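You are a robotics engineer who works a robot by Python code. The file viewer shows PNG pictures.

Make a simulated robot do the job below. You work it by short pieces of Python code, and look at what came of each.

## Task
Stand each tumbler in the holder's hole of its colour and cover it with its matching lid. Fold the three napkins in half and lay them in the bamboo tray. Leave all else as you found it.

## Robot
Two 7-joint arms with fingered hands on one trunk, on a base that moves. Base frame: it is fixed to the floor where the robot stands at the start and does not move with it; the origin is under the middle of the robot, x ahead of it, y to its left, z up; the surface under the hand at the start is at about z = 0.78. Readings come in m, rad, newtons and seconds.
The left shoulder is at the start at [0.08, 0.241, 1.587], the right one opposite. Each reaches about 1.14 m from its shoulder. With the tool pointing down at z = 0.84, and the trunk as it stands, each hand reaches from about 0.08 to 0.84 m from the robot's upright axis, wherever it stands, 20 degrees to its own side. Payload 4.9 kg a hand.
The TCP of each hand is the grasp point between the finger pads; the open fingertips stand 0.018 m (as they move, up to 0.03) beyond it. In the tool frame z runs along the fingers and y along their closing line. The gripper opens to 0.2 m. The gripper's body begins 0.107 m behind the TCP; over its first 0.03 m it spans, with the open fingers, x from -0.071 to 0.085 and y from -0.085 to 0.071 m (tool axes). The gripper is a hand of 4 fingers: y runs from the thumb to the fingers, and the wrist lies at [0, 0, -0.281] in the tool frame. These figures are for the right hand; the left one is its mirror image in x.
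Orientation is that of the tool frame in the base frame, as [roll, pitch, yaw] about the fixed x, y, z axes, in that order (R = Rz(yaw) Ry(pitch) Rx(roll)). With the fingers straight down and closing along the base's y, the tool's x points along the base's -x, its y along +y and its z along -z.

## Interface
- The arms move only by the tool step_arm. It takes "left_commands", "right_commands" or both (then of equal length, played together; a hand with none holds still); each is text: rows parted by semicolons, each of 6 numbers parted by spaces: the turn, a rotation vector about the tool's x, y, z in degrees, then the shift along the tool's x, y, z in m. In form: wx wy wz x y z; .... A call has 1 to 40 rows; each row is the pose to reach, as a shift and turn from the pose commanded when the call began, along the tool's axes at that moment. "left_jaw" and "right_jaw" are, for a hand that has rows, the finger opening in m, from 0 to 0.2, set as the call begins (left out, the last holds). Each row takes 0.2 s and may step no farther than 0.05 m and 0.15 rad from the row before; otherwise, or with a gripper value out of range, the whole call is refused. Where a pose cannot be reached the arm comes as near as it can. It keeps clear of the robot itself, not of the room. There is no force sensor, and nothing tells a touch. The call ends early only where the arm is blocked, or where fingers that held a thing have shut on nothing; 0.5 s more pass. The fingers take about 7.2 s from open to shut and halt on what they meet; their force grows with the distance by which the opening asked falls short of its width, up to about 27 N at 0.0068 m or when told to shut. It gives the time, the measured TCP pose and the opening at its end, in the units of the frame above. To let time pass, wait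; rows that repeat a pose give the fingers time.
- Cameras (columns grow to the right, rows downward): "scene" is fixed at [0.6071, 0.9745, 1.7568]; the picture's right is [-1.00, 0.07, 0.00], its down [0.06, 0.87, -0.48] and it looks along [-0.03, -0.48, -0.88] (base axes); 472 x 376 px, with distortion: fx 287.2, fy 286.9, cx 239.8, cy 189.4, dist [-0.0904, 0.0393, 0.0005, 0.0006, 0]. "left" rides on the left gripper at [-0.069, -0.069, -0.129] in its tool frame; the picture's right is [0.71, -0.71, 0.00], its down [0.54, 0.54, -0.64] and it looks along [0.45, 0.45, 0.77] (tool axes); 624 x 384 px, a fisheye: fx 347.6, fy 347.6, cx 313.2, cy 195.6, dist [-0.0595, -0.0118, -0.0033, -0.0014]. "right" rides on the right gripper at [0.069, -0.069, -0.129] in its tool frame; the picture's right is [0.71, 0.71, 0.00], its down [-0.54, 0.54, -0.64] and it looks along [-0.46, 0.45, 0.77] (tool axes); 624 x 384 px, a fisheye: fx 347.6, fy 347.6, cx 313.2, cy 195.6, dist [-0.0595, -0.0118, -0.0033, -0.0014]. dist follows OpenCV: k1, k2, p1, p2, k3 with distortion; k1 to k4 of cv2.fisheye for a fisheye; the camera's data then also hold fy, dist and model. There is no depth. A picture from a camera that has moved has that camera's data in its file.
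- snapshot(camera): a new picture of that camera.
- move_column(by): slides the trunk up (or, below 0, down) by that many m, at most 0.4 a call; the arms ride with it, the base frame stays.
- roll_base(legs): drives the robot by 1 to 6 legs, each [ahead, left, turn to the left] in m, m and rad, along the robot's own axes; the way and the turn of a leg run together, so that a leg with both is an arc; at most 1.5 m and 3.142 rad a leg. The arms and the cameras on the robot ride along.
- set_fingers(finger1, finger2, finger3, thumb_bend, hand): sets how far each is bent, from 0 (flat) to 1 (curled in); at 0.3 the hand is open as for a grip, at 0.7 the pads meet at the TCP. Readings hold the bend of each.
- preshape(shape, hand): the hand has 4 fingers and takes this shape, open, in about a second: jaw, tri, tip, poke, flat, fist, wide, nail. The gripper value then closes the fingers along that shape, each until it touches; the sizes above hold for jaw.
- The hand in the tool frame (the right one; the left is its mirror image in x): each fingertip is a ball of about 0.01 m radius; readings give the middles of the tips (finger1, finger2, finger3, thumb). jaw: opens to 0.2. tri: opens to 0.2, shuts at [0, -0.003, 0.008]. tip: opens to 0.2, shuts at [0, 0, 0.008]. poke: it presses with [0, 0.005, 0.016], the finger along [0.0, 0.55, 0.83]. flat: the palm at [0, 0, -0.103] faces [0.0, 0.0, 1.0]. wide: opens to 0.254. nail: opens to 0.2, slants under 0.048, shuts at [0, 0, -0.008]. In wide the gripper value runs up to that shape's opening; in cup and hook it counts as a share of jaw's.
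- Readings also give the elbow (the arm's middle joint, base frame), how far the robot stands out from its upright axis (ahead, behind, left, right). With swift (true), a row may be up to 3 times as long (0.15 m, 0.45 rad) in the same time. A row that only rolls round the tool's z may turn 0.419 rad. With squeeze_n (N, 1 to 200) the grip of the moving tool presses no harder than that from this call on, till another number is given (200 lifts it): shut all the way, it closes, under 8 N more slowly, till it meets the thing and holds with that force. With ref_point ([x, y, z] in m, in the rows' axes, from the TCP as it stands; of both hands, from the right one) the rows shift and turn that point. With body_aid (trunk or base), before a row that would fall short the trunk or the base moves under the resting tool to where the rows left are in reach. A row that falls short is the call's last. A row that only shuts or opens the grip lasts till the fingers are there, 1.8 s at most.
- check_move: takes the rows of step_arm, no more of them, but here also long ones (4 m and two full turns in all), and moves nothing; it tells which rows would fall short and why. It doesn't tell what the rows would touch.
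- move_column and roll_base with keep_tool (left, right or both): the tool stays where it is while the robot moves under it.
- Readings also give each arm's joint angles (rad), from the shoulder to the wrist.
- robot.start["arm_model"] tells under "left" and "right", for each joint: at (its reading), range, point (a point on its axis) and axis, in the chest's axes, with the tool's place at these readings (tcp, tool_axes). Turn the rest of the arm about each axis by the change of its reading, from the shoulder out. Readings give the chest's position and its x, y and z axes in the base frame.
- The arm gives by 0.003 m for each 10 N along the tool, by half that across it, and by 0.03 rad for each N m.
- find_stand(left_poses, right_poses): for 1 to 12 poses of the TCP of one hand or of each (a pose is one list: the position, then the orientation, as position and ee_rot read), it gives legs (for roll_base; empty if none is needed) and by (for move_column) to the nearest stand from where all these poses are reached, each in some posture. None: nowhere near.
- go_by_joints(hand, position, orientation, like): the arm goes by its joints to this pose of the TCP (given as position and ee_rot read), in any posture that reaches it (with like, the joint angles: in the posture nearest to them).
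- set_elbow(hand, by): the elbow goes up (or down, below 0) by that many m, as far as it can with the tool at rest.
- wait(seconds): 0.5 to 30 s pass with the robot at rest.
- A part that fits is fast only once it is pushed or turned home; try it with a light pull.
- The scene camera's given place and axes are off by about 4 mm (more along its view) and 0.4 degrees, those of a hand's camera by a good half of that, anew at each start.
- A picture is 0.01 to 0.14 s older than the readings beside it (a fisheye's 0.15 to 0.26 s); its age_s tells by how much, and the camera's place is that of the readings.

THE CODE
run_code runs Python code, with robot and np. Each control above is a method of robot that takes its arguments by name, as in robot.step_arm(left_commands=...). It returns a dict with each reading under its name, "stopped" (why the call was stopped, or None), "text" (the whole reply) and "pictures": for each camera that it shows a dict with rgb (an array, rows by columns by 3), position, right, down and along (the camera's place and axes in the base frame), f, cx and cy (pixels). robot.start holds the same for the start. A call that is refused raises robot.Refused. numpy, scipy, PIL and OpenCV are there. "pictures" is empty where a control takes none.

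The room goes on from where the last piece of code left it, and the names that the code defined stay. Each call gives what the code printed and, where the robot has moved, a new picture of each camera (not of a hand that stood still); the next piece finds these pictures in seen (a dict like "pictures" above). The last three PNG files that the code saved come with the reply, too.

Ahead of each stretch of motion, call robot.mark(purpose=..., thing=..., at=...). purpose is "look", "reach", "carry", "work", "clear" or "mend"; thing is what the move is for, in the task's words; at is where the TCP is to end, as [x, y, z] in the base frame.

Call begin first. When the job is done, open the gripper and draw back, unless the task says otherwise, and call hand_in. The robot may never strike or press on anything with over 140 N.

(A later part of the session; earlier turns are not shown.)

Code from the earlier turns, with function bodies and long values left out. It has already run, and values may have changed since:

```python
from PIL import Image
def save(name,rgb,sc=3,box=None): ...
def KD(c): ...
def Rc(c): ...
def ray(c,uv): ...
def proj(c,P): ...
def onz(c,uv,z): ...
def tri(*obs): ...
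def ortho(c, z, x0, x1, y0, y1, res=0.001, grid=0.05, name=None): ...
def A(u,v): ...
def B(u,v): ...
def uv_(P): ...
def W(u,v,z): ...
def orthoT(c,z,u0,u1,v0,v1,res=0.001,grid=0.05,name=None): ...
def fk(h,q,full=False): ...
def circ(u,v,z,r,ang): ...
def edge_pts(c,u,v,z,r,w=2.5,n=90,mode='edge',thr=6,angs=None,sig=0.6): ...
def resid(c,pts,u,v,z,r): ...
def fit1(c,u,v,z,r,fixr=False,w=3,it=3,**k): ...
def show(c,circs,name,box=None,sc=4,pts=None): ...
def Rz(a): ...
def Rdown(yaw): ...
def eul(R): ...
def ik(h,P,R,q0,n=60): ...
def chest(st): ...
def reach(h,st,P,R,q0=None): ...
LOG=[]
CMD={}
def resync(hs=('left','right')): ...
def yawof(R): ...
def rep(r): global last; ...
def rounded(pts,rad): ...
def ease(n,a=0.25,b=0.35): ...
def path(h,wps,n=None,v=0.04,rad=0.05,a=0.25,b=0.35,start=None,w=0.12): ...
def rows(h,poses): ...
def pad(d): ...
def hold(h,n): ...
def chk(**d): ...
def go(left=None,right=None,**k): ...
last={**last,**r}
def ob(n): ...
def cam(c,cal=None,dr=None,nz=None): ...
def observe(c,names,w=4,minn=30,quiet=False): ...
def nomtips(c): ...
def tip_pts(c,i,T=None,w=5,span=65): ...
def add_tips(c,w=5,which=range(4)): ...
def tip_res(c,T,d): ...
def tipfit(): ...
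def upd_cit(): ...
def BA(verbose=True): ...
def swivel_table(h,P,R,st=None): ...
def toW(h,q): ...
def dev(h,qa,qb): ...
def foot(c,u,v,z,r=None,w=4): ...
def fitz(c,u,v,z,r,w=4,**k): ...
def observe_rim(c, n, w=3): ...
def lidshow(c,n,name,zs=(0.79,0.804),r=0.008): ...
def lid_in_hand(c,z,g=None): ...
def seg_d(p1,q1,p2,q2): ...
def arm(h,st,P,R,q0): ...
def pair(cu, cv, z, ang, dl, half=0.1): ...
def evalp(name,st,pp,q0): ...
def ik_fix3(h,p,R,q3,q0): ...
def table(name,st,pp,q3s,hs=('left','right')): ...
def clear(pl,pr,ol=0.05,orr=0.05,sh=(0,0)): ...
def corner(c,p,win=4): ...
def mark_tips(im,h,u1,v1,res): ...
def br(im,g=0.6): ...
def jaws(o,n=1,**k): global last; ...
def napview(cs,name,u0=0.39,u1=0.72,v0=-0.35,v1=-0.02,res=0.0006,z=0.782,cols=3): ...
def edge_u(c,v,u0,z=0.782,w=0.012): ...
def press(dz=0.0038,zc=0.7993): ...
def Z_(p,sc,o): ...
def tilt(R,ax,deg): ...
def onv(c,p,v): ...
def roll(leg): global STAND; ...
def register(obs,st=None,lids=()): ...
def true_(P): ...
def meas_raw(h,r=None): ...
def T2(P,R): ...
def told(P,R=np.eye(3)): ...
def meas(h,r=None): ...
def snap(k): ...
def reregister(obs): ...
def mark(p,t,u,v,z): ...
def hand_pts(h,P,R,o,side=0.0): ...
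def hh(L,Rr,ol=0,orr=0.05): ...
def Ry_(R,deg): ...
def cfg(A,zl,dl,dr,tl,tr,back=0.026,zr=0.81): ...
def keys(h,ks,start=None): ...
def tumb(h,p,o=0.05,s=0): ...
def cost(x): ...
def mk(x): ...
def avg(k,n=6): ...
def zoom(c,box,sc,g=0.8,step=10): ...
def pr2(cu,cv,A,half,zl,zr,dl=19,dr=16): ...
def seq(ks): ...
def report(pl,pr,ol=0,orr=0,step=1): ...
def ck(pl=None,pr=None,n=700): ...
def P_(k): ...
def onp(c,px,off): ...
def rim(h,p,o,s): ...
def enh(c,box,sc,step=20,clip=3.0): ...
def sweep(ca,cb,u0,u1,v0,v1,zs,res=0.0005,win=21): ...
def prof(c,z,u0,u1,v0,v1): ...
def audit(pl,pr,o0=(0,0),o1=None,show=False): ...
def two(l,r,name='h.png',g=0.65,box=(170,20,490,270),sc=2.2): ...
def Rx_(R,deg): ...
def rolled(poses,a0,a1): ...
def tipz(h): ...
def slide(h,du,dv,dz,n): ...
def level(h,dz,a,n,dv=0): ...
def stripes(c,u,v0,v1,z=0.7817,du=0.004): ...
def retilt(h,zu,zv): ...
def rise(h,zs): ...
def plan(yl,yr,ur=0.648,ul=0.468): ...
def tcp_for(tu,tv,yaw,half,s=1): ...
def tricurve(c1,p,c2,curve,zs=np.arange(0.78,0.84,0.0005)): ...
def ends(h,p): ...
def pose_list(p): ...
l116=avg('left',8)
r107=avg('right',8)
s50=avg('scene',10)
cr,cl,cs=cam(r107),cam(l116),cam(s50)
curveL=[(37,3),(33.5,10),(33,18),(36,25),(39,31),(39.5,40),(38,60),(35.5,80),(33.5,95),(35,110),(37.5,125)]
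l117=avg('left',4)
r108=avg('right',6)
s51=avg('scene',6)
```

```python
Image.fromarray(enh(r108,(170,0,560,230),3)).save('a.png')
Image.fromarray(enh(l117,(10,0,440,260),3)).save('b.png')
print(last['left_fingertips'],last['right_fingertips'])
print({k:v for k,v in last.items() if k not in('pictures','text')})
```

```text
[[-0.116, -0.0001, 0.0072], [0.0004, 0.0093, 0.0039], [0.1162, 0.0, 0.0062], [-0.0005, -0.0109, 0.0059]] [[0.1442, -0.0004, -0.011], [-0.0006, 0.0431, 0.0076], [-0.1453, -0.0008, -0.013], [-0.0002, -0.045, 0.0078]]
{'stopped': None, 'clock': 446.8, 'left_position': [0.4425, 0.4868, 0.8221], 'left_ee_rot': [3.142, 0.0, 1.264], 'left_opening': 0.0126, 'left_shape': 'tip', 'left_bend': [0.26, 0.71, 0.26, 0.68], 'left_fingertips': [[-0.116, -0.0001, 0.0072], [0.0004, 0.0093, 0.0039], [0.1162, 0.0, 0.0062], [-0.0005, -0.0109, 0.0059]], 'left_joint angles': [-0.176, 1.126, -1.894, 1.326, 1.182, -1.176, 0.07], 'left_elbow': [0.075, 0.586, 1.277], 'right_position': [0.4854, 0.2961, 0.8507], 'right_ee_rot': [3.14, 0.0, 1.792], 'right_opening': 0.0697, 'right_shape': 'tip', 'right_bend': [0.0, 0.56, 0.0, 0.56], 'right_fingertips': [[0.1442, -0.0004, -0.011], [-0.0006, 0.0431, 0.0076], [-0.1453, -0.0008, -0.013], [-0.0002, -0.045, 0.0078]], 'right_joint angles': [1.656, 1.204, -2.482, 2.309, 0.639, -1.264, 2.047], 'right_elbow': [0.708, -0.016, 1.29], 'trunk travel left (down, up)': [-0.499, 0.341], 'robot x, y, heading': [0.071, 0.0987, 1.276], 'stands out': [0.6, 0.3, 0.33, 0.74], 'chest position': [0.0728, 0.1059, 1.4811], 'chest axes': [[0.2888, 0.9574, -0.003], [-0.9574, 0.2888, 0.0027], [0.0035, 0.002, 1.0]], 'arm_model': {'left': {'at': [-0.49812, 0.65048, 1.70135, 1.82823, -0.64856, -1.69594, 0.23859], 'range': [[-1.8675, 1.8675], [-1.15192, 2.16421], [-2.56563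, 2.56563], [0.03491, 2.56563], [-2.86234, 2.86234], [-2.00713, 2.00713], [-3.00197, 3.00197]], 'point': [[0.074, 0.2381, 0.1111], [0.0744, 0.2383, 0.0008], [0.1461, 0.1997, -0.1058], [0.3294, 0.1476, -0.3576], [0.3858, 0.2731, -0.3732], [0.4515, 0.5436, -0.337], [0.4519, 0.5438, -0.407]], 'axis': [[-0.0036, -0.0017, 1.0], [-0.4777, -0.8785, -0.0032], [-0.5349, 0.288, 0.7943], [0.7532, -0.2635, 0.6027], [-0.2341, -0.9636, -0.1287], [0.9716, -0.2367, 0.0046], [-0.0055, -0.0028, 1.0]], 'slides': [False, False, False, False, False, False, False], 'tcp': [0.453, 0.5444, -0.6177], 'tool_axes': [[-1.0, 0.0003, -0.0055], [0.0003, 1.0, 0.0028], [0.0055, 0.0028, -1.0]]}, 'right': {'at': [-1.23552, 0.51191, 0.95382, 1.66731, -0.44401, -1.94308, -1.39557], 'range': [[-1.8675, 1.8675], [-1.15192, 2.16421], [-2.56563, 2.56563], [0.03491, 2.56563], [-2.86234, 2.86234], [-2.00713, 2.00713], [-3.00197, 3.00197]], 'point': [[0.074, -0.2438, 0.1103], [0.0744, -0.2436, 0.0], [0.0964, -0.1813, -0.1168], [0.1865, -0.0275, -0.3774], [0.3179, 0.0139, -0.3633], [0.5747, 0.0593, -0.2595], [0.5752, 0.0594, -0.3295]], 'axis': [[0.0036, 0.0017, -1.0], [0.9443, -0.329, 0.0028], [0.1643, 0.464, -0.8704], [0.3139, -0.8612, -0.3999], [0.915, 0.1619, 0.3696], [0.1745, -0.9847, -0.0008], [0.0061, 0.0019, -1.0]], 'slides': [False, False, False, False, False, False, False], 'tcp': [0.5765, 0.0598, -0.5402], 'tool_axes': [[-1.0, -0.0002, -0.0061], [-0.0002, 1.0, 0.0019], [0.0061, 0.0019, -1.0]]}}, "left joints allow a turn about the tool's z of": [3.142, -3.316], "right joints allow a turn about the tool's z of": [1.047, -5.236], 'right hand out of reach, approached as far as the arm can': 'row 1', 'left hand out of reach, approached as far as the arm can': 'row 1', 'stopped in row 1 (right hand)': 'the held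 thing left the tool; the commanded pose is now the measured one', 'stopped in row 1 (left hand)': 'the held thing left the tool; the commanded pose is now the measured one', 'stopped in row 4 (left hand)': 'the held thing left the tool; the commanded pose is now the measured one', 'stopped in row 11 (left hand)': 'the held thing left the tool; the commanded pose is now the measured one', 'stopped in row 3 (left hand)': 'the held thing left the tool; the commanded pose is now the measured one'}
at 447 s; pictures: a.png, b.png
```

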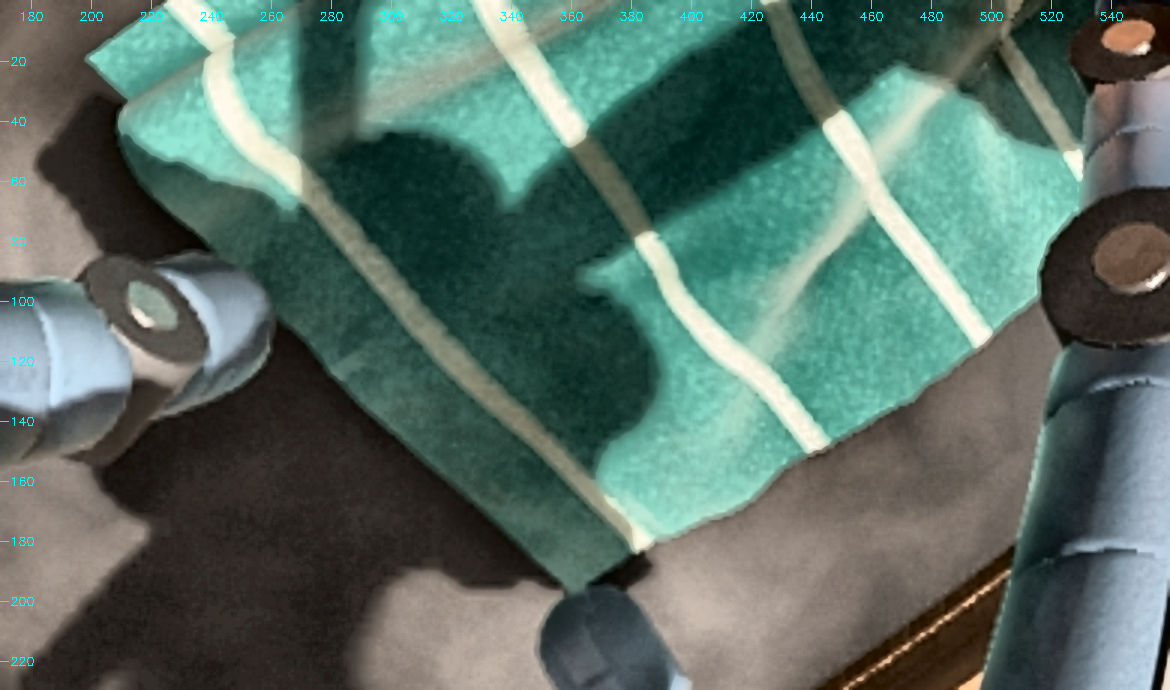

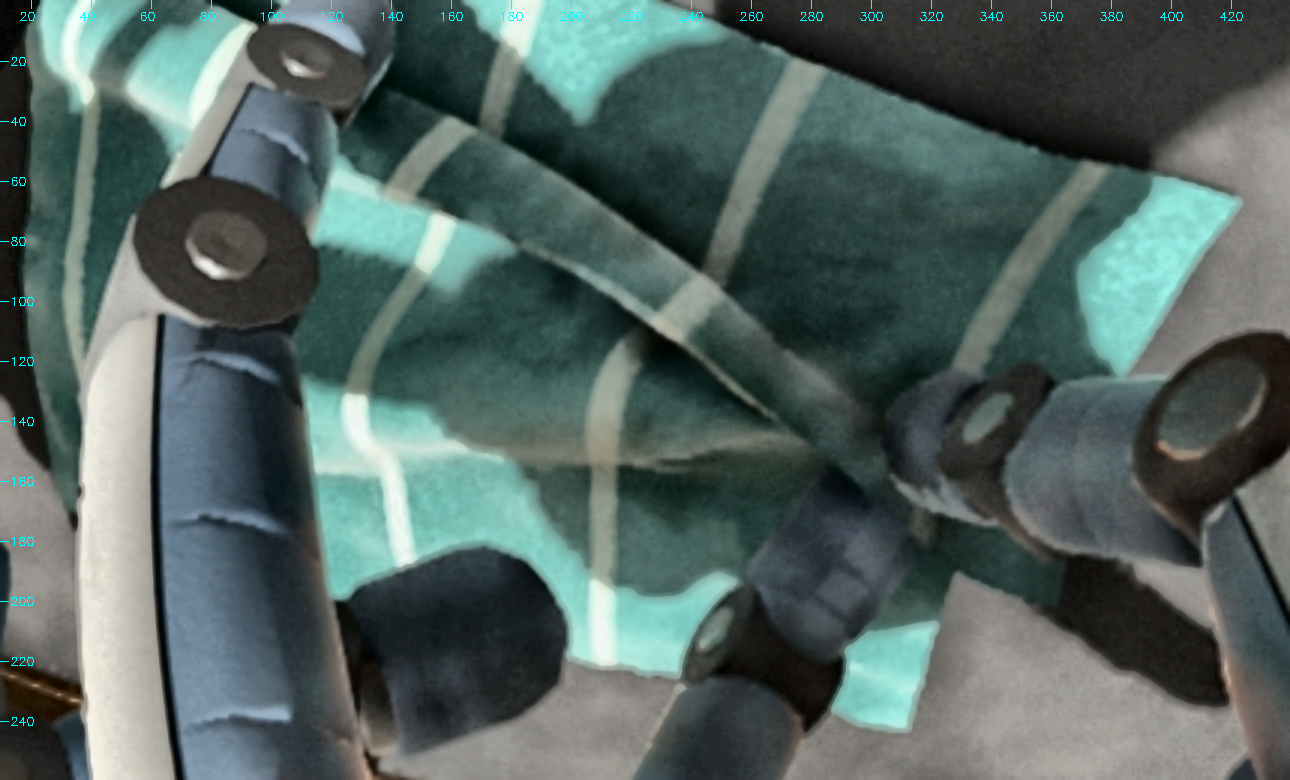

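```python
import io,contextlib
def au(pl,pr,o0,o1=None):
    with contextlib.redirect_stdout(io.StringIO()): return audit(pl,pr,o0,o1)
for lu,lv,lz,ly in [(0.556,0.35,0.822,-123),(0.556,0.35,0.822,-130),(0.546,0.35,0.818,-123),(0.546,0.35,0.818,-128),(0.536,0.352,0.818,-123)]:
    print((lu,lv,lz,ly))
    for ry in(-98,-102,-106,-110,-114):
        o=[]
        for (ru,rv) in((0.505,0.168),(0.497,0.168),(0.505,0.162)):
            o.append([au([(W(lu,lv,lz),Rdown(ly))],[(W(ru,rv,0.802),Rx_(Rdown(ry),4))],(0,x))[0] for x in(0.076,0.0)])
        print('  ',ry,np.round(np.array(o).ravel()*1000))
# flap profile
c=cam(r108)
for name,p,z in [('near corner',(199,20),0.783),('far corner',(362,197),0.784),('edge ramp foot',(281,124),0.784),('stripe near',(228,2),0.783),('stripe flap front',(244,17),0.797),('stripe top',(240,32),0.803),('stripe',(270,62),0.80),('stripe',(300,100),0.784),('stripe',(330,132),0.783),('stripe far',(383,181),0.786)]:
    print(name,np.round(uv_(onz(c,np.array(p,float),z)),4))
```

```text
(0.556, 0.35, 0.822, -123)
   -98 [ -7.  -7. -15. -15.  -6.  -6.]
   -102 [-0. -0. -8. -8.  1.  1.]
   -106 [ 6.  6. -1. -1.  8.  8.]
   -110 [10. 10.  6.  6. 13. 13.]
   -114 [ 5.  5. 11. 11.  8.  8.]
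(0.556, 0.35, 0.822, -130)
   -98 [ 3.  3. -4. -4.  5.  5.]
   -102 [10. 10.  3.  3. 12. 12.]
   -106 [12. 12. 10. 10. 16. 16.]
   -110 [ 8.  8. 12. 12. 11. 11.]
   -114 [4. 4. 8. 8. 7. 7.]
(0.546, 0.35, 0.818, -123)
   -98 [ 2.  2. -6. -6.  3.  3.]
   -102 [ 9.  9.  1.  1. 10. 10.]
   -106 [11. 11.  8.  8. 14. 14.]
   -110 [ 6.  6. 11. 11. 10. 10.]
   -114 [1. 1. 6. 6. 5. 5.]
(0.546, 0.35, 0.818, -128)
   -98 [ 9.  9.  1.  1. 11. 11.]
   -102 [14. 14.  8.  8. 18. 18.]
   -106 [10. 10. 14. 14. 13. 13.]
   -110 [ 5.  5. 10. 10.  9.  9.]
   -114 [1. 1. 5. 5. 6. 6.]
(0.536, 0.352, 0.818, -123)
   -98 [12. 12.  4.  4. 13. 13.]
   -102 [11. 11. 11. 11. 14. 14.]
   -106 [ 6.  6. 11. 11. 10. 10.]
   -110 [2. 2. 6. 6. 6. 6.]
   -114 [-1. -1.  2.  2.  3.  3.]
near corner [0.4557 0.159  0.783 ]
far corner [0.6219 0.1295 0.784 ]
edge ramp foot [0.5386 0.1363 0.784 ]
stripe near [0.463  0.1781 0.783 ]
stripe flap front [0.4769 0.18   0.797 ]
stripe top [0.4808 0.1736 0.803 ]
stripe [0.5044 0.1694 0.8   ]
stripe [0.5364 0.1571 0.784 ]
stripe [0.5663 0.1526 0.783 ]
stripe far [0.6207 0.151  0.786 ]
at 447 s; pictures: none, as the robot has not moved
```

```python
for ly in(-125,-128,-131):
  for ry in(-104,-107,-110):
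    print(ly,ry,[np.round(au([(W(0.552,0.352,0.82),Rdown(ly))],[(W(ru,rv,0.802),Rx_(Rdown(ry),4))],(0,x))[0]*1000) for ru,rv in((0.507,0.172),(0.499,0.174)) for x in(0.076,0.0)])
def tipsat(p,o,zt=0.008):
    P,R=p; return [np.round(uv_(P+R@np.array([0,s*(o/2+0.01),zt])),4) for s in(1,-1)]
pr=rolled(keys('right',[(4,0.512,0.170,0.828,-105,0),(7,0.508,0.172,0.808,-107,0),(10,0.508,0.172,0.8022,-107,0)]),0,4.5)
pl=keys('left',[(5,0.552,0.352,0.82,-128,0)])
print(tipsat(pr[-1],0.078)); audit(pl,pr,(0,0.07),(0,0.078),True); ck(pl,pr)
```

```text
-125 -104 [np.float64(11.0), np.float64(11.0), np.float64(3.0), np.float64(3.0)]
-125 -107 [np.float64(9.0), np.float64(9.0), np.float64(8.0), np.float64(8.0)]
-125 -110 [np.float64(6.0), np.float64(6.0), np.float64(10.0), np.float64(10.0)]
-128 -104 [np.float64(12.0), np.float64(12.0), np.float64(7.0), np.float64(7.0)]
-128 -107 [np.float64(8.0), np.float64(8.0), np.float64(12.0), np.float64(12.0)]
-128 -110 [np.float64(5.0), np.float64(5.0), np.float64(9.0), np.float64(9.0)]
-131 -104 [np.float64(11.0), np.float64(11.0), np.float64(12.0), np.float64(12.0)]
-131 -107 [np.float64(8.0), np.float64(8.0), np.float64(11.0), np.float64(11.0)]
-131 -110 [np.float64(5.0), np.float64(5.0), np.float64(8.0), np.float64(8.0)]
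[array([0.5541, 0.1579, 0.7904]), array([0.4607, 0.1865, 0.7981])]
[[0.016 0.062 0.232 0.09  0.195]
 [0.014 0.063 0.228 0.102 0.191]
 [0.013 0.064 0.223 0.114 0.188]
 [0.011 0.066 0.221 0.121 0.186]
 [0.01  0.066 0.22  0.123 0.186]
 [0.009 0.066 0.219 0.124 0.186]
 [0.01  0.066 0.219 0.124 0.186]
 [0.01  0.066 0.219 0.124 0.186]
 [0.008 0.066 0.219 0.123 0.186]
 [0.008 0.066 0.219 0.123 0.186]]
min hands 0.008(10) rimL 0.062(1) rimR 0.219(10) tumblers 0.090(1) | spacing 0.186..0.195
check: every row is in reach
at 447 s; pictures: scene
```

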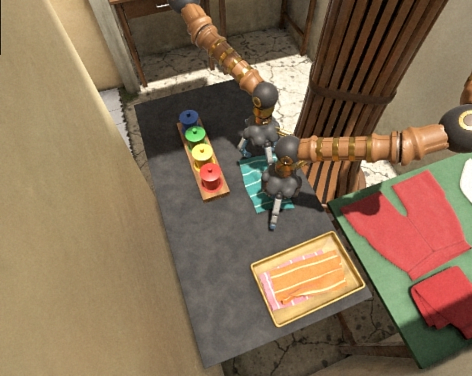

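```python
pr=rolled(keys('right',[(4,0.511,0.170,0.828,-103,0),(7,0.507,0.173,0.808,-105.5,0),(10,0.507,0.173,0.8024,-105.5,0)]),0,4.5)
pl=keys('left',[(5,0.552,0.352,0.82,-128,0)])
print(tipsat(pr[-1],0.082)); assert audit(pl,pr,(0,0.07),(0,0.082)).min()>0.003
mark('reach','teal napkin',0.507,0.173,0.8024)
r=go(left=pl,right=pr,right_jaw=0.082)
r109=avg('right',4); l118=avg('left',4)
def tips(h):
    P,R=meas(h); return [np.round(uv_(P+R@np.array(last[h+'_fingertips'][i])),4) for i in(1,3)]
print(tips('right'),tips('left'))
Image.fromarray(enh(r109,(130,0,560,250),3)).save('a.png')
Image.fromarray(enh(l118,(10,0,440,260),3)).save('b.png')
```

```text
[array([0.5554, 0.1596, 0.7904]), array([0.4574, 0.1868, 0.7984])]
min hands 0.009(3) rimL 0.062(1) rimR 0.217(10) tumblers 0.090(1) | spacing 0.185..0.195
t 449.1 stopped: None | base [0.071, 0.0987, 1.276] chest z 1.4808
  left [0.552  0.3519 0.8201] err [-0.  -0.1  0.1] yaw -128.1 z-ax [-0.005 -0.    -1.   ] open 0.0126 elbow [0.24 0.54 1.28] q [-0.171, 1.131, -1.904, 1.328, 1.19, -1.173, -0.023]
  right [0.5064 0.172  0.8035] err [-0.6 -1.   1.1] yaw -105.3 z-ax [-0.075  0.016 -0.997] open 0.0819 elbow [ 0.66 -0.2   1.25] q [1.648, 1.096, -2.529, 2.211, 0.63, -1.21, 2.243]
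[array([0.5544, 0.1593, 0.7915]), array([0.4563, 0.186 , 0.7992])] [array([0.5595, 0.3465, 0.8162]), array([0.5431, 0.3582, 0.8142])]
at 449 s; pictures: scene, right, left, a.png, b.png
```

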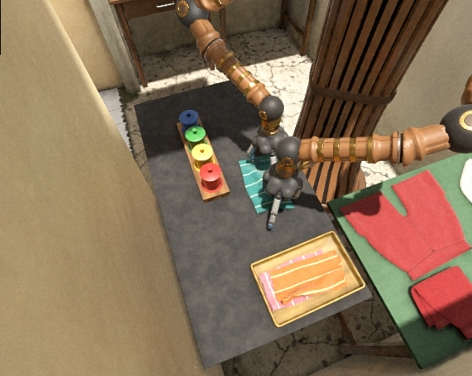

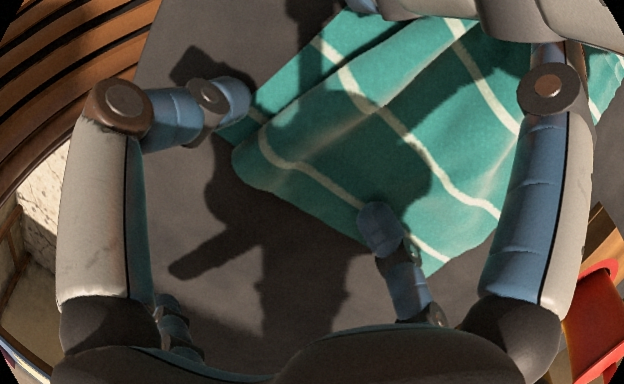

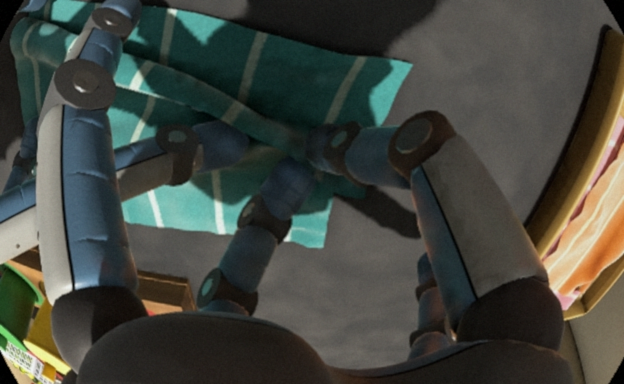

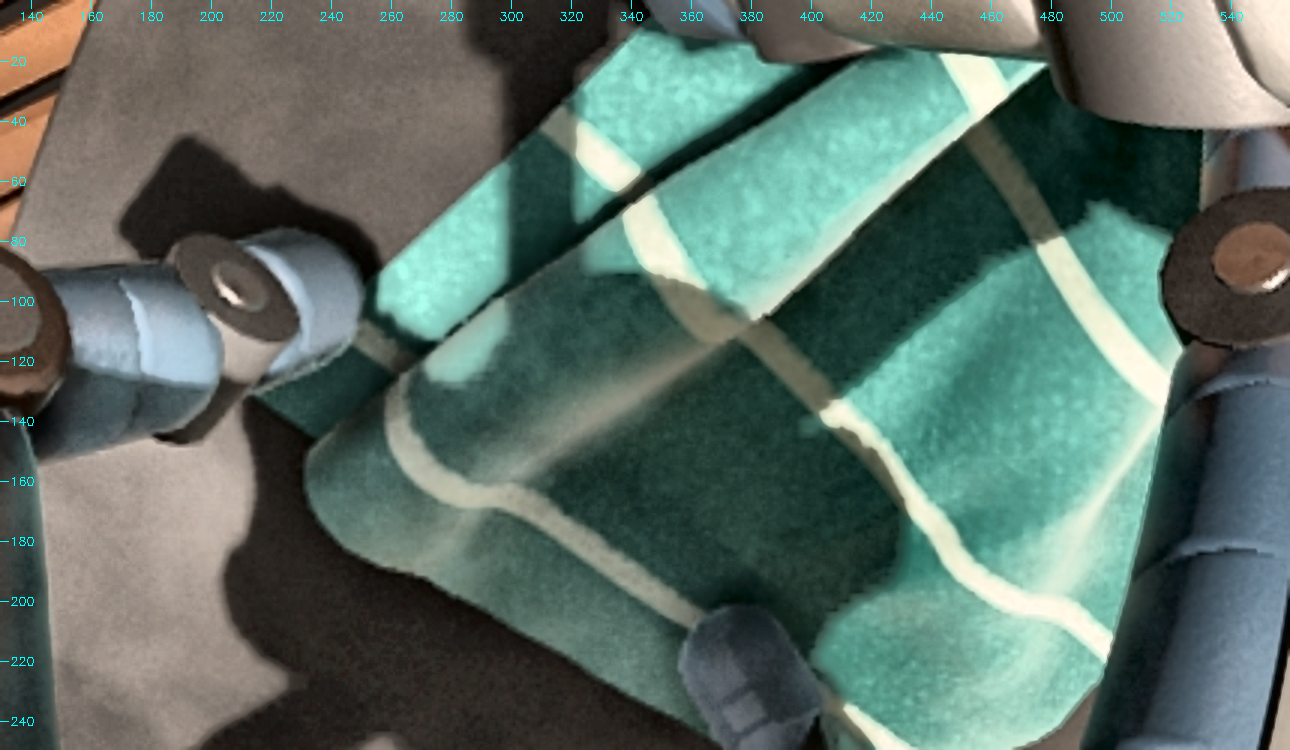

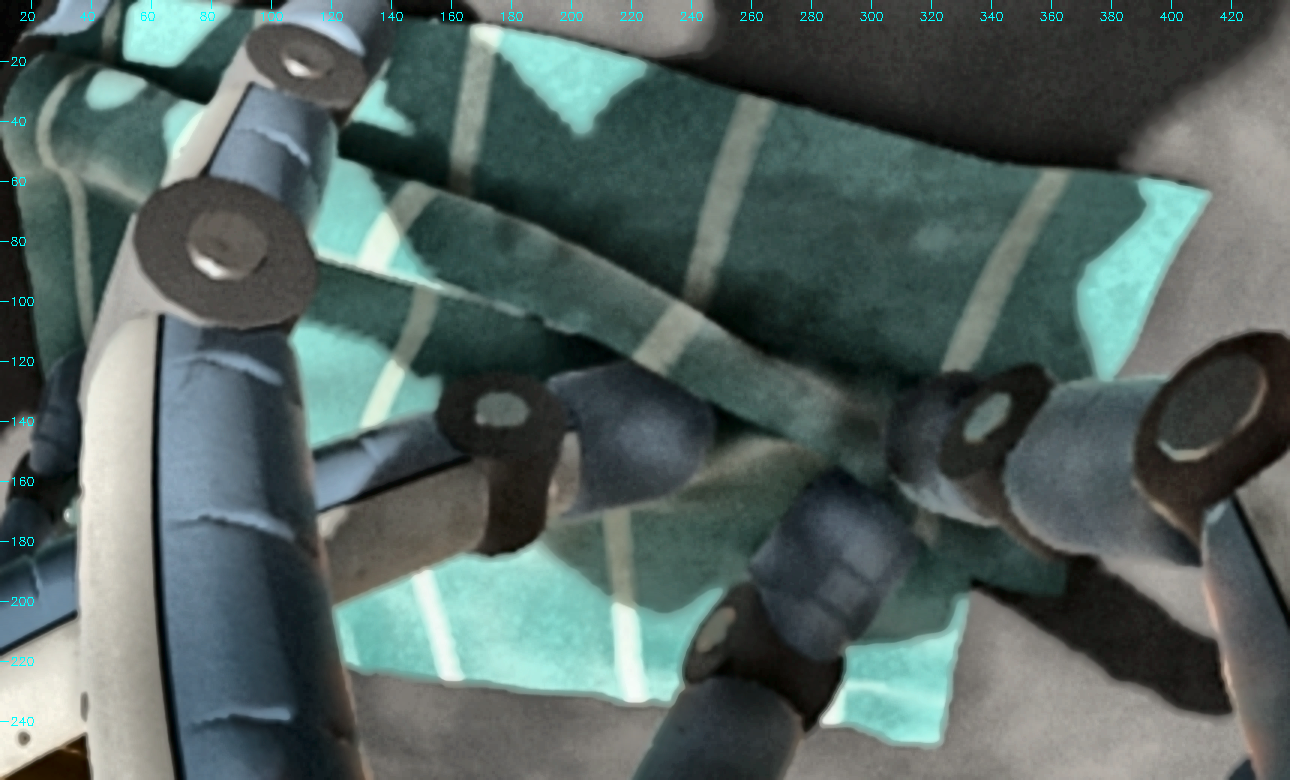

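```python
c1,c2,c3=cam(r108),cam(r109),cam(l118)
cur108=[(244,14),(241,22),(241,32),(247,44),(258,53),(270,62),(285,80),(300,100),(315,117),(330,132),(350,148),(368,165),(383,181)]
for p in[(266,125),(262,138),(265,150),(275,161),(290,165),(303,167),(320,179),(340,193),(360,206)]:
    print(p,tricurve(c2,p,c1,cur108))
cur118=[(38,22),(28,33),(25,46),(29,55),(35,61),(38,80),(39,105)]
for p in[(266,125),(262,138),(265,150),(275,161),(290,165),(303,167),(320,179),(340,193)]:
    print('L',p,tricurve(c2,p,c3,cur118))
for n,p in[('near corner',(213,132)),('stripe near',(250,110)),('far corner',(428,277)),('stripe far',(446,262))]:
    print(n,np.round(uv_(onz(c2,np.array(p,float),0.783)),4))
```

```text
(266, 125) (array([0.4798, 0.1615, 0.7563]), [0.0, 0.0])
(262, 138) (array([0.4787, 0.1751, 0.7964]), [0.0, 0.0])
(265, 150) (array([0.4823, 0.1728, 0.8011]), [0.0, 0.0])
(275, 161) (array([0.4888, 0.1702, 0.8016]), [0.1, 0.1])
(290, 165) (array([0.4973, 0.1675, 0.7943]), [0.0, 0.0])
(303, 167) (array([0.5051, 0.1651, 0.7863]), [0.1, 0.1])
(320, 179) (array([0.5168, 0.1624, 0.7849]), [0.1, 0.1])
(340, 193) (array([0.5329, 0.1569, 0.7795]), [0.2, 0.2])
(360, 206) (array([0.5519, 0.1506, 0.772 ]), [0.1, 0.1])
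L (266, 125) (array([0.4774, 0.182 , 0.7963]), [0.0, 0.0])
L (262, 138) (array([0.4795, 0.1687, 0.785 ]), [0.0, 0.0])
L (265, 150) (array([0.4836, 0.1643, 0.7869]), [0.1, 0.1])
L (275, 161) (array([0.491 , 0.1611, 0.7869]), [0.0, 0.0])
L (290, 165) (array([0.4998, 0.1599, 0.7818]), [0.0, 0.0])
L (303, 167) (array([0.5083, 0.1577, 0.7738]), [0.1, 0.1])
L (320, 179) (array([0.5221, 0.1523, 0.768 ]), [0.1, 0.1])
L (340, 193) (array([0.5377, 0.1498, 0.7679]), [0.1, 0.1])
near corner [0.4552 0.1578 0.783 ]
stripe near [0.4675 0.1787 0.783 ]
far corner [0.6258 0.1303 0.783 ]
stripe far [0.6262 0.1488 0.783 ]
at 449 s; pictures: none, as the robot has not moved
```

```python
prev=None
for e in LOG[-170:]:
    if 'clock' not in e or e.get('clock') is None: continue
    s=(e['clock'],e.get('left_opening'),e.get('right_opening'))
    if prev and any(a is not None and b is not None and a-b>0.015 and b<0.03 for a,b in zip(prev[1:],s[1:])): print(prev,s, e.get('left_bend'),e.get('right_bend'))
    prev=tuple(x if x is not None else (p if prev else None) for x,p in zip(s,prev or s))
```

```text
(59.8, 0.0365, 0.059) (63.1, 0.0106, 0.1009) [0.68, 0.68, 0.67, 0.68] [0.5, 0.5, 0.5, 0.5]
(70.6, 0.0107, 0.0357) (72.7, 0.0358, 0.0113) [0.63, 0.63, 0.63, 0.63] [0.67, 0.68, 0.68, 0.68]
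(80.1, 0.0358, 0.0111) (82.1, 0.0126, 0.0353) [0.68, 0.68, 0.68, 0.67] [0.63, 0.63, 0.63, 0.63]
(104.4, 0.035, 0.05) (105.8, 0.012, 0.05) [0.68, 0.68, 0.68, 0.67] [0.0, 0.6, 0.0, 0.6]
(123.4, 0.0504, 0.051) (125.7, 0.0132, 0.0) [0.16, 0.76, 0.16, 0.66] [0.0, 0.66, 0.0, 0.7]
(143.6, 0.0552, 0.0562) (148.7, 0.0548, 0.0) [0.0, 0.59, 0.0, 0.59] [0.26, 0.69, 0.26, 0.7]
(161.4, 0.0609, 0.0) (166.0, 0.0, 0.0) [0.26, 0.68, 0.26, 0.7] [0.26, 0.69, 0.26, 0.7]
(171.8, 0.0, 0.0617) (174.7, 0.0, 0.0) [0.26, 0.68, 0.26, 0.7] [0.12, 0.69, 0.11, 0.7]
(190.9, 0.0, 0.0685) (193.5, 0.0, 0.0) [0.27, 0.68, 0.26, 0.7] [0.0, 0.67, 0.0, 0.7]
(209.3, 0.0, 0.0318) (212.8, 0.0, 0.0) [0.27, 0.69, 0.26, 0.7] [0.21, 0.7, 0.19, 0.7]
(221.7, 0.0384, 0.0405) (228.3, 0.0, 0.0) [0.12, 0.68, 0.12, 0.7] [0.12, 0.69, 0.12, 0.7]
(254.6, 0.0839, 0.0509) (258.6, 0.0839, 0.0119) [0.0, 0.53, 0.0, 0.53] [0.0, 0.68, 0.0, 0.68]
(260.9, 0.0839, 0.046) (263.2, 0.0839, 0.0) [0.0, 0.53, 0.0, 0.53] [0.0, 0.67, 0.0, 0.7]
(271.0, 0.0647, 0.0502) (274.1, 0.0123, 0.0143) [0.0, 0.67, 0.0, 0.68] [0.1, 0.68, 0.1, 0.67]
(309.7, 0.0004, 0.0409) (311.4, 0.0004, 0.0198) [0.27, 0.72, 0.18, 0.68] [0.18, 0.71, 0.18, 0.66]
(334.4, 0.0617, 0.0581) (336.8, 0.0248, 0.0151) [0.0, 0.66, 0.0, 0.65] [0.15, 0.69, 0.15, 0.67]
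(350.8, 0.0181, 0.0131) (353.4, 0.0, 0.0131) [0.0, 0.7, 0.0, 0.7] [0.26, 0.71, 0.26, 0.67]
(355.7, 0.0419, 0.0131) (357.6, 0.0182, 0.0131) [0.17, 0.7, 0.15, 0.66] [0.26, 0.71, 0.26, 0.67]
(386.3, 0.1092, 0.0448) (388.9, 0.1092, 0.0062) [0.0, 0.48, 0.0, 0.48] [0.22, 0.71, 0.2, 0.68]
(414.2, 0.0505, 0.0895) (417.0, 0.018, 0.0895) [0.21, 0.73, 0.21, 0.64] [0.0, 0.52, 0.0, 0.52]
(419.1, 0.0636, 0.0895) (421.6, 0.0285, 0.0895) [0.0, 0.69, 0.0, 0.59] [0.0, 0.52, 0.0, 0.52]
(433.8, 0.0623, 0.0895) (435.8, 0.0285, 0.0895) [0.0, 0.62, 0.0, 0.67] [0.0, 0.52, 0.0, 0.52]
at 449 s; pictures: none, as the robot has not moved
```

```python
def pinch_path(cu,cv,yaw,os_,rolls,shifts,zf):
    out=[]; y=np.array([-np.sin(np.radians(yaw)),np.cos(np.radians(yaw))])
    for o,a,s in zip(os_,rolls,shifts):
        R=Rx_(Rdown(yaw),a); mid=W(cu+s*y[0],cv+s*y[1],0); P=mid-R@np.array([0,0,0.008]); P[2]=0
        P[2]=zf-(R@np.array([0,o/2+0.01,0.008]))[2]; out.append((P,R))
    return out
n=7
os_=np.linspace(0.080,0.054,n); pr=pinch_path(0.5064,0.1732,-105.5,os_,np.linspace(4.6,6.3,n),np.linspace(-0.001,-0.008,n),0.7900)
for p,o in zip(pr,os_): print(np.round(uv_(p[0]),4),tipsat(p,o))
assert audit(None,pr,(0,0.082),(0,0.05)).min()>0.002
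mark('work','teal napkin',*uv_(pr[-1][0]))
r=go(right=pr,right_jaw=0.0,squeeze_n=6)
o=r['right_opening']
r=go(right=hold('right',1),right_jaw=float(max(o-0.004,0.03)))
r110=avg('right',4); l119=avg('left',4)
print(tips('right'),last['right_bend'])
Image.fromarray(enh(r110,(130,0,560,290),3)).save('a.png')
Image.fromarray(enh(l119,(0,0,440,260),3)).save('b.png')
```

```text
[0.5061 0.1733 0.802 ] [array([0.5535, 0.1601, 0.79  ]), array([0.4574, 0.1868, 0.798 ])]
[0.505  0.1736 0.802 ] [array([0.5502, 0.161 , 0.79  ]), array([0.4584, 0.1865, 0.7981])]
[0.5039 0.1739 0.8021] [array([0.547 , 0.1619, 0.79  ]), array([0.4594, 0.1862, 0.7982])]
[0.5028 0.1742 0.8021] [array([0.5438, 0.1628, 0.79  ]), array([0.4603, 0.186 , 0.7983])]
[0.5017 0.1745 0.8021] [array([0.5406, 0.1637, 0.79  ]), array([0.4613, 0.1857, 0.7983])]
[0.5006 0.1748 0.8021] [array([0.5373, 0.1646, 0.79  ]), array([0.4623, 0.1854, 0.7982])]
[0.4995 0.1751 0.802 ] [array([0.5341, 0.1655, 0.79  ]), array([0.4633, 0.1852, 0.7981])]
min hands 0.010(1) rimL 0.066(1) rimR 0.215(7) tumblers 0.127(1) | spacing 0.185..0.185
t 450.9 stopped: None | base [0.071, 0.0987, 1.276] chest z 1.4807
  left [0.552  0.3519 0.82  ] err [-0.  -0.1  0. ] yaw -128.1 z-ax [-0.005 -0.    -1.   ] open 0.0126 elbow [0.24 0.54 1.28] q [-0.171, 1.131, -1.904, 1.328, 1.19, -1.171, -0.023]
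  right [0.499  0.1739 0.8036] err [-0.5 -1.2  1.6] yaw -105.3 z-ax [-0.103  0.025 -0.994] open 0.0374 elbow [ 0.65 -0.2   1.25] q [1.653, 1.094, -2.529, 2.21, 0.654, -1.192, 2.231]
t 451.5 stopped: None | base [0.071, 0.0987, 1.276] chest z 1.4808
  left [0.552  0.352  0.8202] err [ 0.  -0.   0.2] yaw -128.1 z-ax [-0.005 -0.    -1.   ] open 0.0126 elbow [0.24 0.54 1.28] q [-0.171, 1.131, -1.904, 1.328, 1.19, -1.173, -0.023]
  right [0.4989 0.1739 0.8033] err [-0.6 -1.2  1.3] yaw -105.3 z-ax [-0.106  0.026 -0.994] open 0.0328 elbow [ 0.65 -0.2   1.25] q [1.653, 1.096, -2.529, 2.208, 0.658, -1.189, 2.227]
[array([0.5232, 0.167 , 0.7925]), array([0.4718, 0.1814, 0.7986])] [0.0, 0.63, 0.0, 0.63]
at 452 s; pictures: scene, right, a.png, b.png
```

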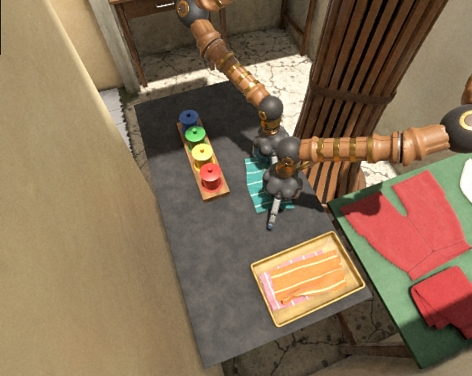

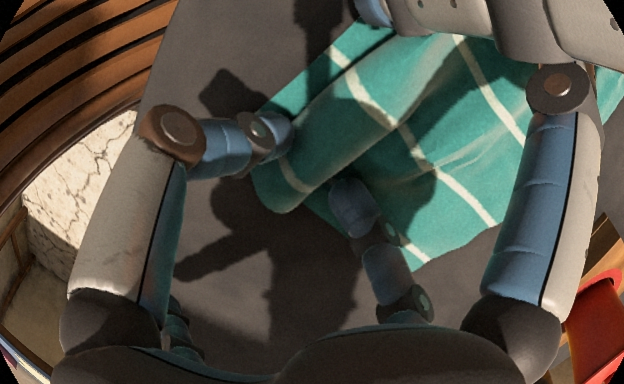

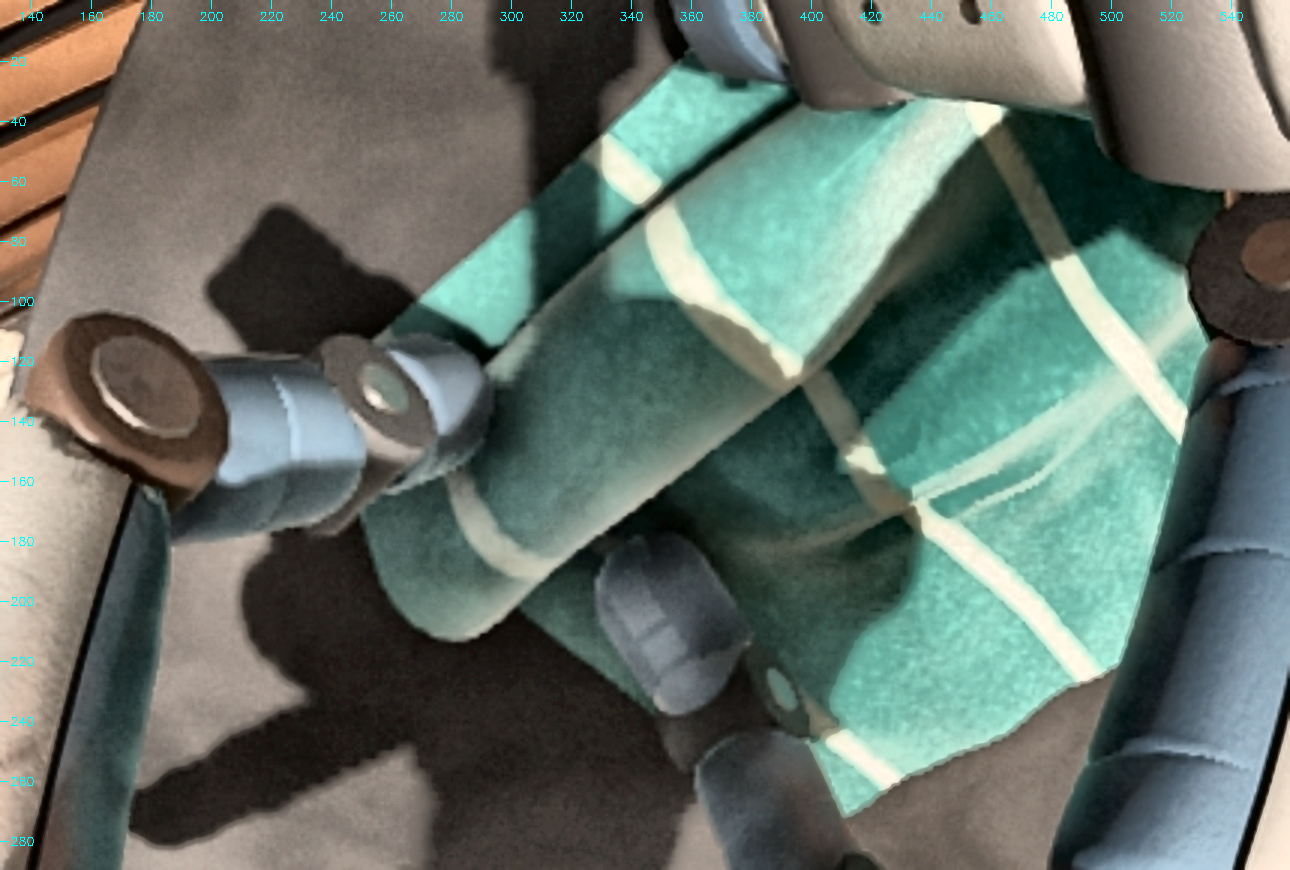

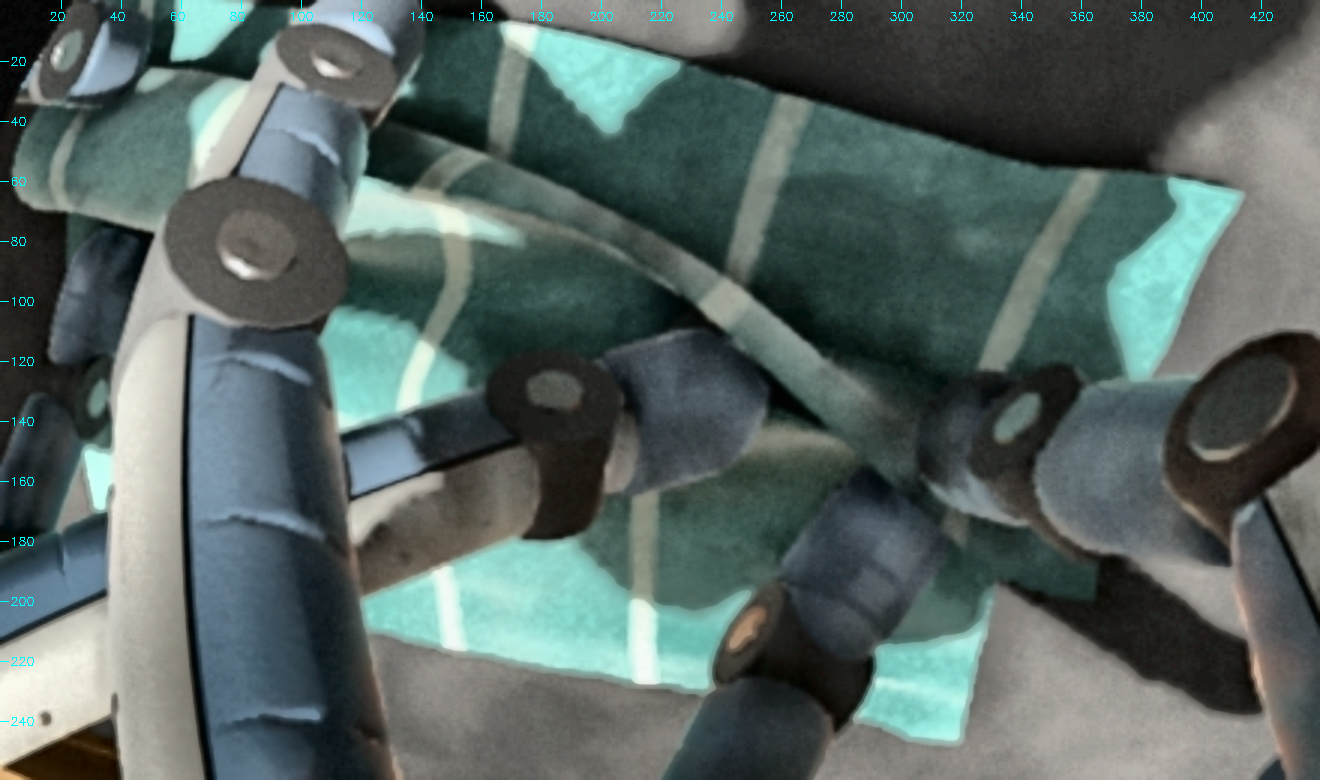

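```python
c=cam(r110); print('far corner',np.round(uv_(onz(c,np.array((412,272.)),0.783)),4),'stripe far',np.round(uv_(onz(c,np.array((428,261.)),0.783)),4))
n=5
os_=np.linspace(0.030,0.012,n); pr=pinch_path(0.5064,0.1732,-105.5,os_,np.linspace(6.6,7.5,n),np.linspace(-0.0075,-0.004,n),0.7908)
for p,o in zip(pr,os_): print(np.round(uv_(p[0]),4),tipsat(p,o))
assert audit(None,pr,(0,0.033),(0,0.0)).min()>0.002
r=go(right=pr,right_jaw=0.014)
def gap(h): t=np.array(last[h+'_fingertips']); return np.linalg.norm(t[1]-t[3])
print(tips('right'),gap('right'))
r=go(right=hold('right',5),right_jaw=0.0,squeeze_n=6)
print(tips('right'),gap('right'),last['right_bend'])
r111=avg('right',4); l120=avg('left',4)
Image.fromarray(enh(r111,(130,0,560,290),3)).save('a.png')
Image.fromarray(enh(l120,(0,0,440,260),3)).save('b.png')
```

```text
far corner [0.5997 0.1334 0.783 ] stripe far [0.602  0.1474 0.783 ]
[0.5001 0.175  0.8016] [array([0.5231, 0.1686, 0.7908]), array([0.4752, 0.1818, 0.7965])]
[0.5009 0.1747 0.8014] [array([0.5218, 0.1689, 0.7908]), array([0.4782, 0.181 , 0.7962])]
[0.5018 0.1745 0.8013] [array([0.5205, 0.1693, 0.7908]), array([0.4813, 0.1802, 0.7958])]
[0.5027 0.1742 0.801 ] [array([0.5191, 0.1697, 0.7908]), array([0.4843, 0.1793, 0.7954])]
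[0.5036 0.174  0.8008] [array([0.5178, 0.17  , 0.7908]), array([0.4873, 0.1785, 0.795 ])]
min hands 0.009(5) rimL 0.066(1) rimR 0.215(1) tumblers 0.140(1) | spacing 0.185..0.185
t 453.0 stopped: None | base [0.071, 0.0987, 1.276] chest z 1.4808
  left [0.552  0.3519 0.8201] err [-0.  -0.1  0.1] yaw -128.1 z-ax [-0.005 -0.    -1.   ] open 0.0126 elbow [0.24 0.54 1.28] q [-0.171, 1.131, -1.904, 1.33, 1.19, -1.173, -0.023]
  right [0.5028 0.1728 0.8017] err [-0.8 -1.2  0.9] yaw -105.3 z-ax [-0.126  0.031 -0.991] open 0.0128 elbow [ 0.66 -0.21  1.25] q [1.658, 1.105, -2.522, 2.194, 0.691, -1.161, 2.199]
[array([0.5115, 0.1708, 0.7952]), array([0.4901, 0.1767, 0.7977])] 0.022303587155433093
t 454.3 stopped: None | base [0.071, 0.0987, 1.276] chest z 1.4808
  left [0.552  0.3519 0.8201] err [-0.  -0.1  0.1] yaw -128.1 z-ax [-0.005 -0.    -1.   ] open 0.0126 elbow [0.24 0.54 1.28] q [-0.171, 1.131, -1.904, 1.328, 1.19, -1.173, -0.023]
  right [0.5028 0.1728 0.8017] err [-0.8 -1.2  0.9] yaw -105.3 z-ax [-0.125  0.031 -0.992] open 0.0108 elbow [ 0.66 -0.21  1.25] q [1.658, 1.105, -2.522, 2.196, 0.691, -1.161, 2.199]
[array([0.5115, 0.1708, 0.7952]), array([0.4917, 0.1759, 0.798 ])] 0.02060242704149198 [0.25, 0.71, 0.25, 0.68]
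at 455 s; pictures: scene, right, a.png, b.png
```

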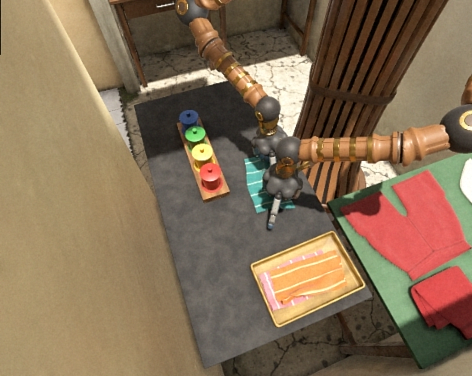

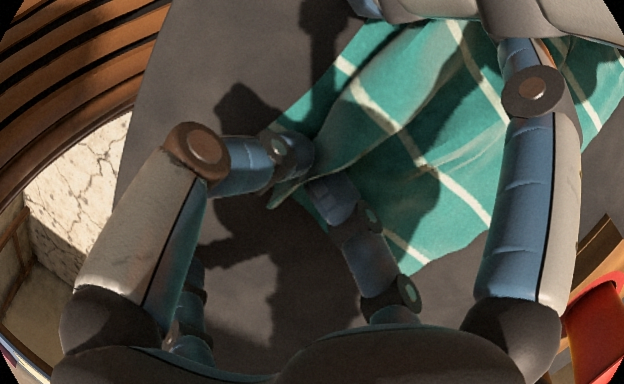

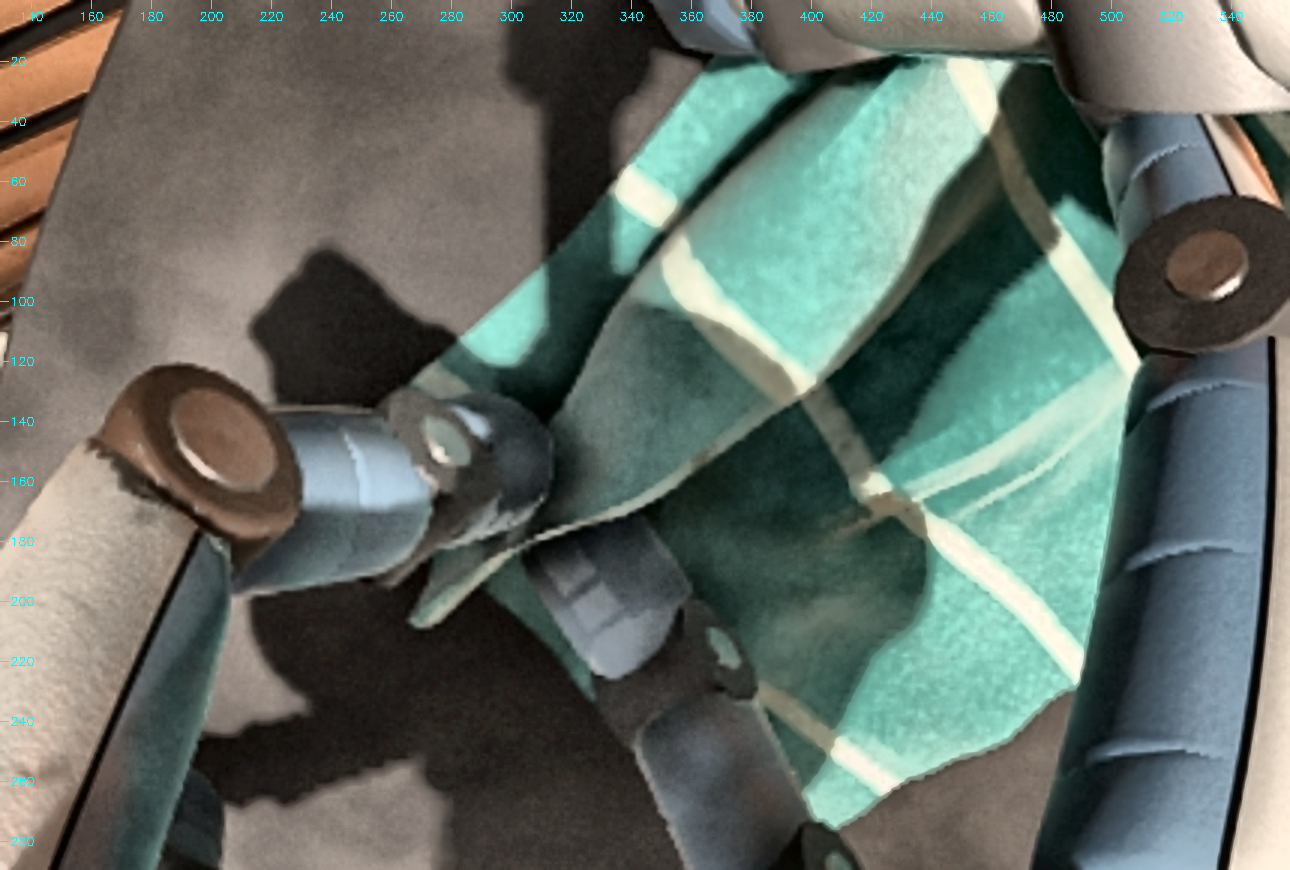

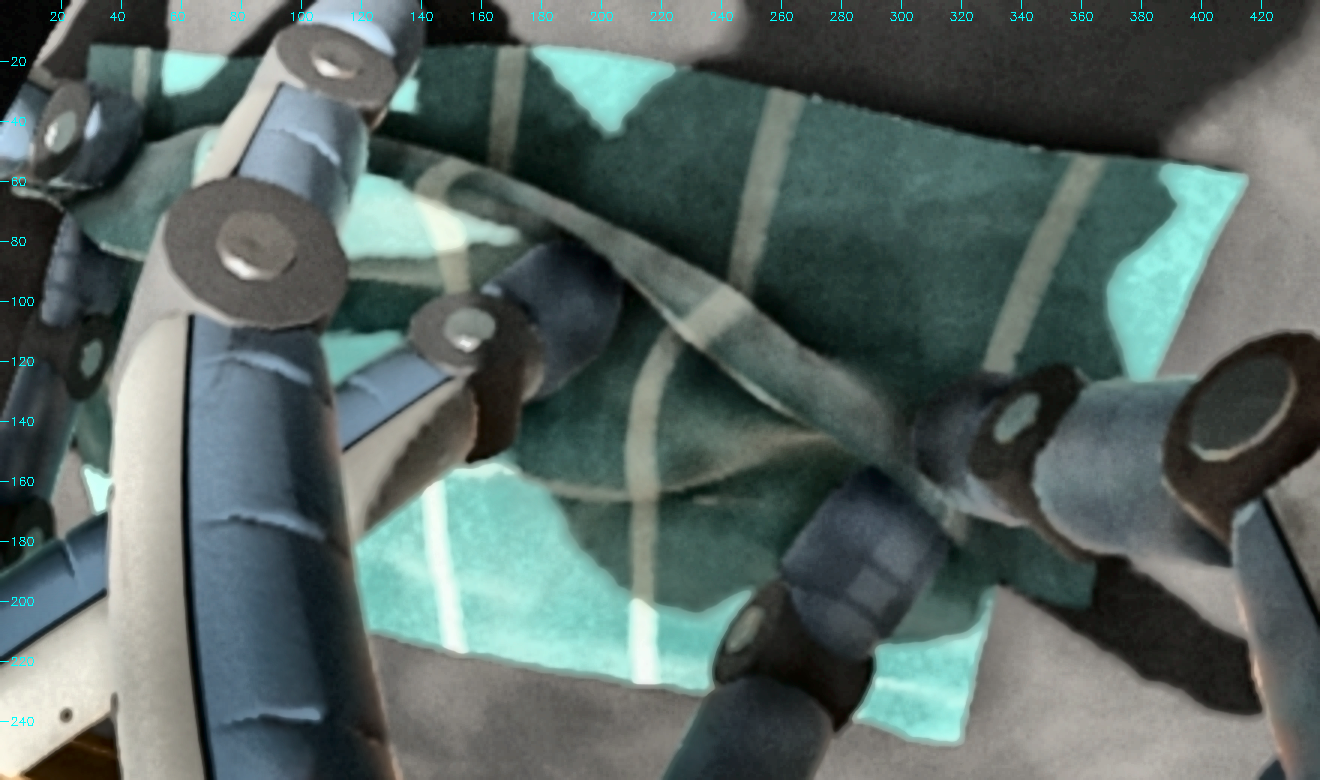

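```python
CMD['right']=(CMD['right'][0],CMD['right'][1])
Pr,Rr=CMD['right']; ur=uv_(Pr)
start_r=(Pr,Rdown(-105.5))
K=[(4,((0.552,0.352,0.826,-127,0),(ur[0]+0.001,ur[1],0.815,-106.5,0))),
   (9,pr2(0.529,0.265,-104,0.092,0.86,0.855,-18,-6)),
   (17,pr2(0.532,0.272,-100,0.092,0.925,0.92,-15,-10))]
pl=keys('left',[(k[0],*k[1][0]) for k in K]); pr=rolled(keys('right',[(k[0],*k[1][1]) for k in K],start_r),7.5,0)
assert audit(pl,pr,(0,0),None,True).min()>0.003; ck(pl,pr)
```

```text
[[0.01  0.066 0.216 0.14  0.185]
 [0.011 0.066 0.216 0.14  0.185]
 [0.01  0.066 0.216 0.14  0.185]
 [0.01  0.067 0.217 0.14  0.185]
 [0.01  0.067 0.218 0.14  0.184]
 [0.009 0.068 0.219 0.141 0.184]
 [0.009 0.07  0.221 0.141 0.184]
 [0.009 0.073 0.223 0.142 0.184]
 [0.009 0.077 0.224 0.142 0.184]
 [0.009 0.082 0.226 0.144 0.184]
 [0.009 0.088 0.228 0.144 0.184]
 [0.009 0.095 0.231 0.144 0.184]
 [0.009 0.103 0.234 0.145 0.184]
 [0.01  0.109 0.237 0.147 0.184]
 [0.01  0.114 0.24  0.148 0.184]
 [0.01  0.118 0.242 0.15  0.184]
 [0.01  0.119 0.243 0.15  0.184]]
min hands 0.009(8) rimL 0.066(1) rimR 0.216(1) tumblers 0.140(4) | spacing 0.184..0.185
check: every row is in reach
at 455 s; pictures: scene
```

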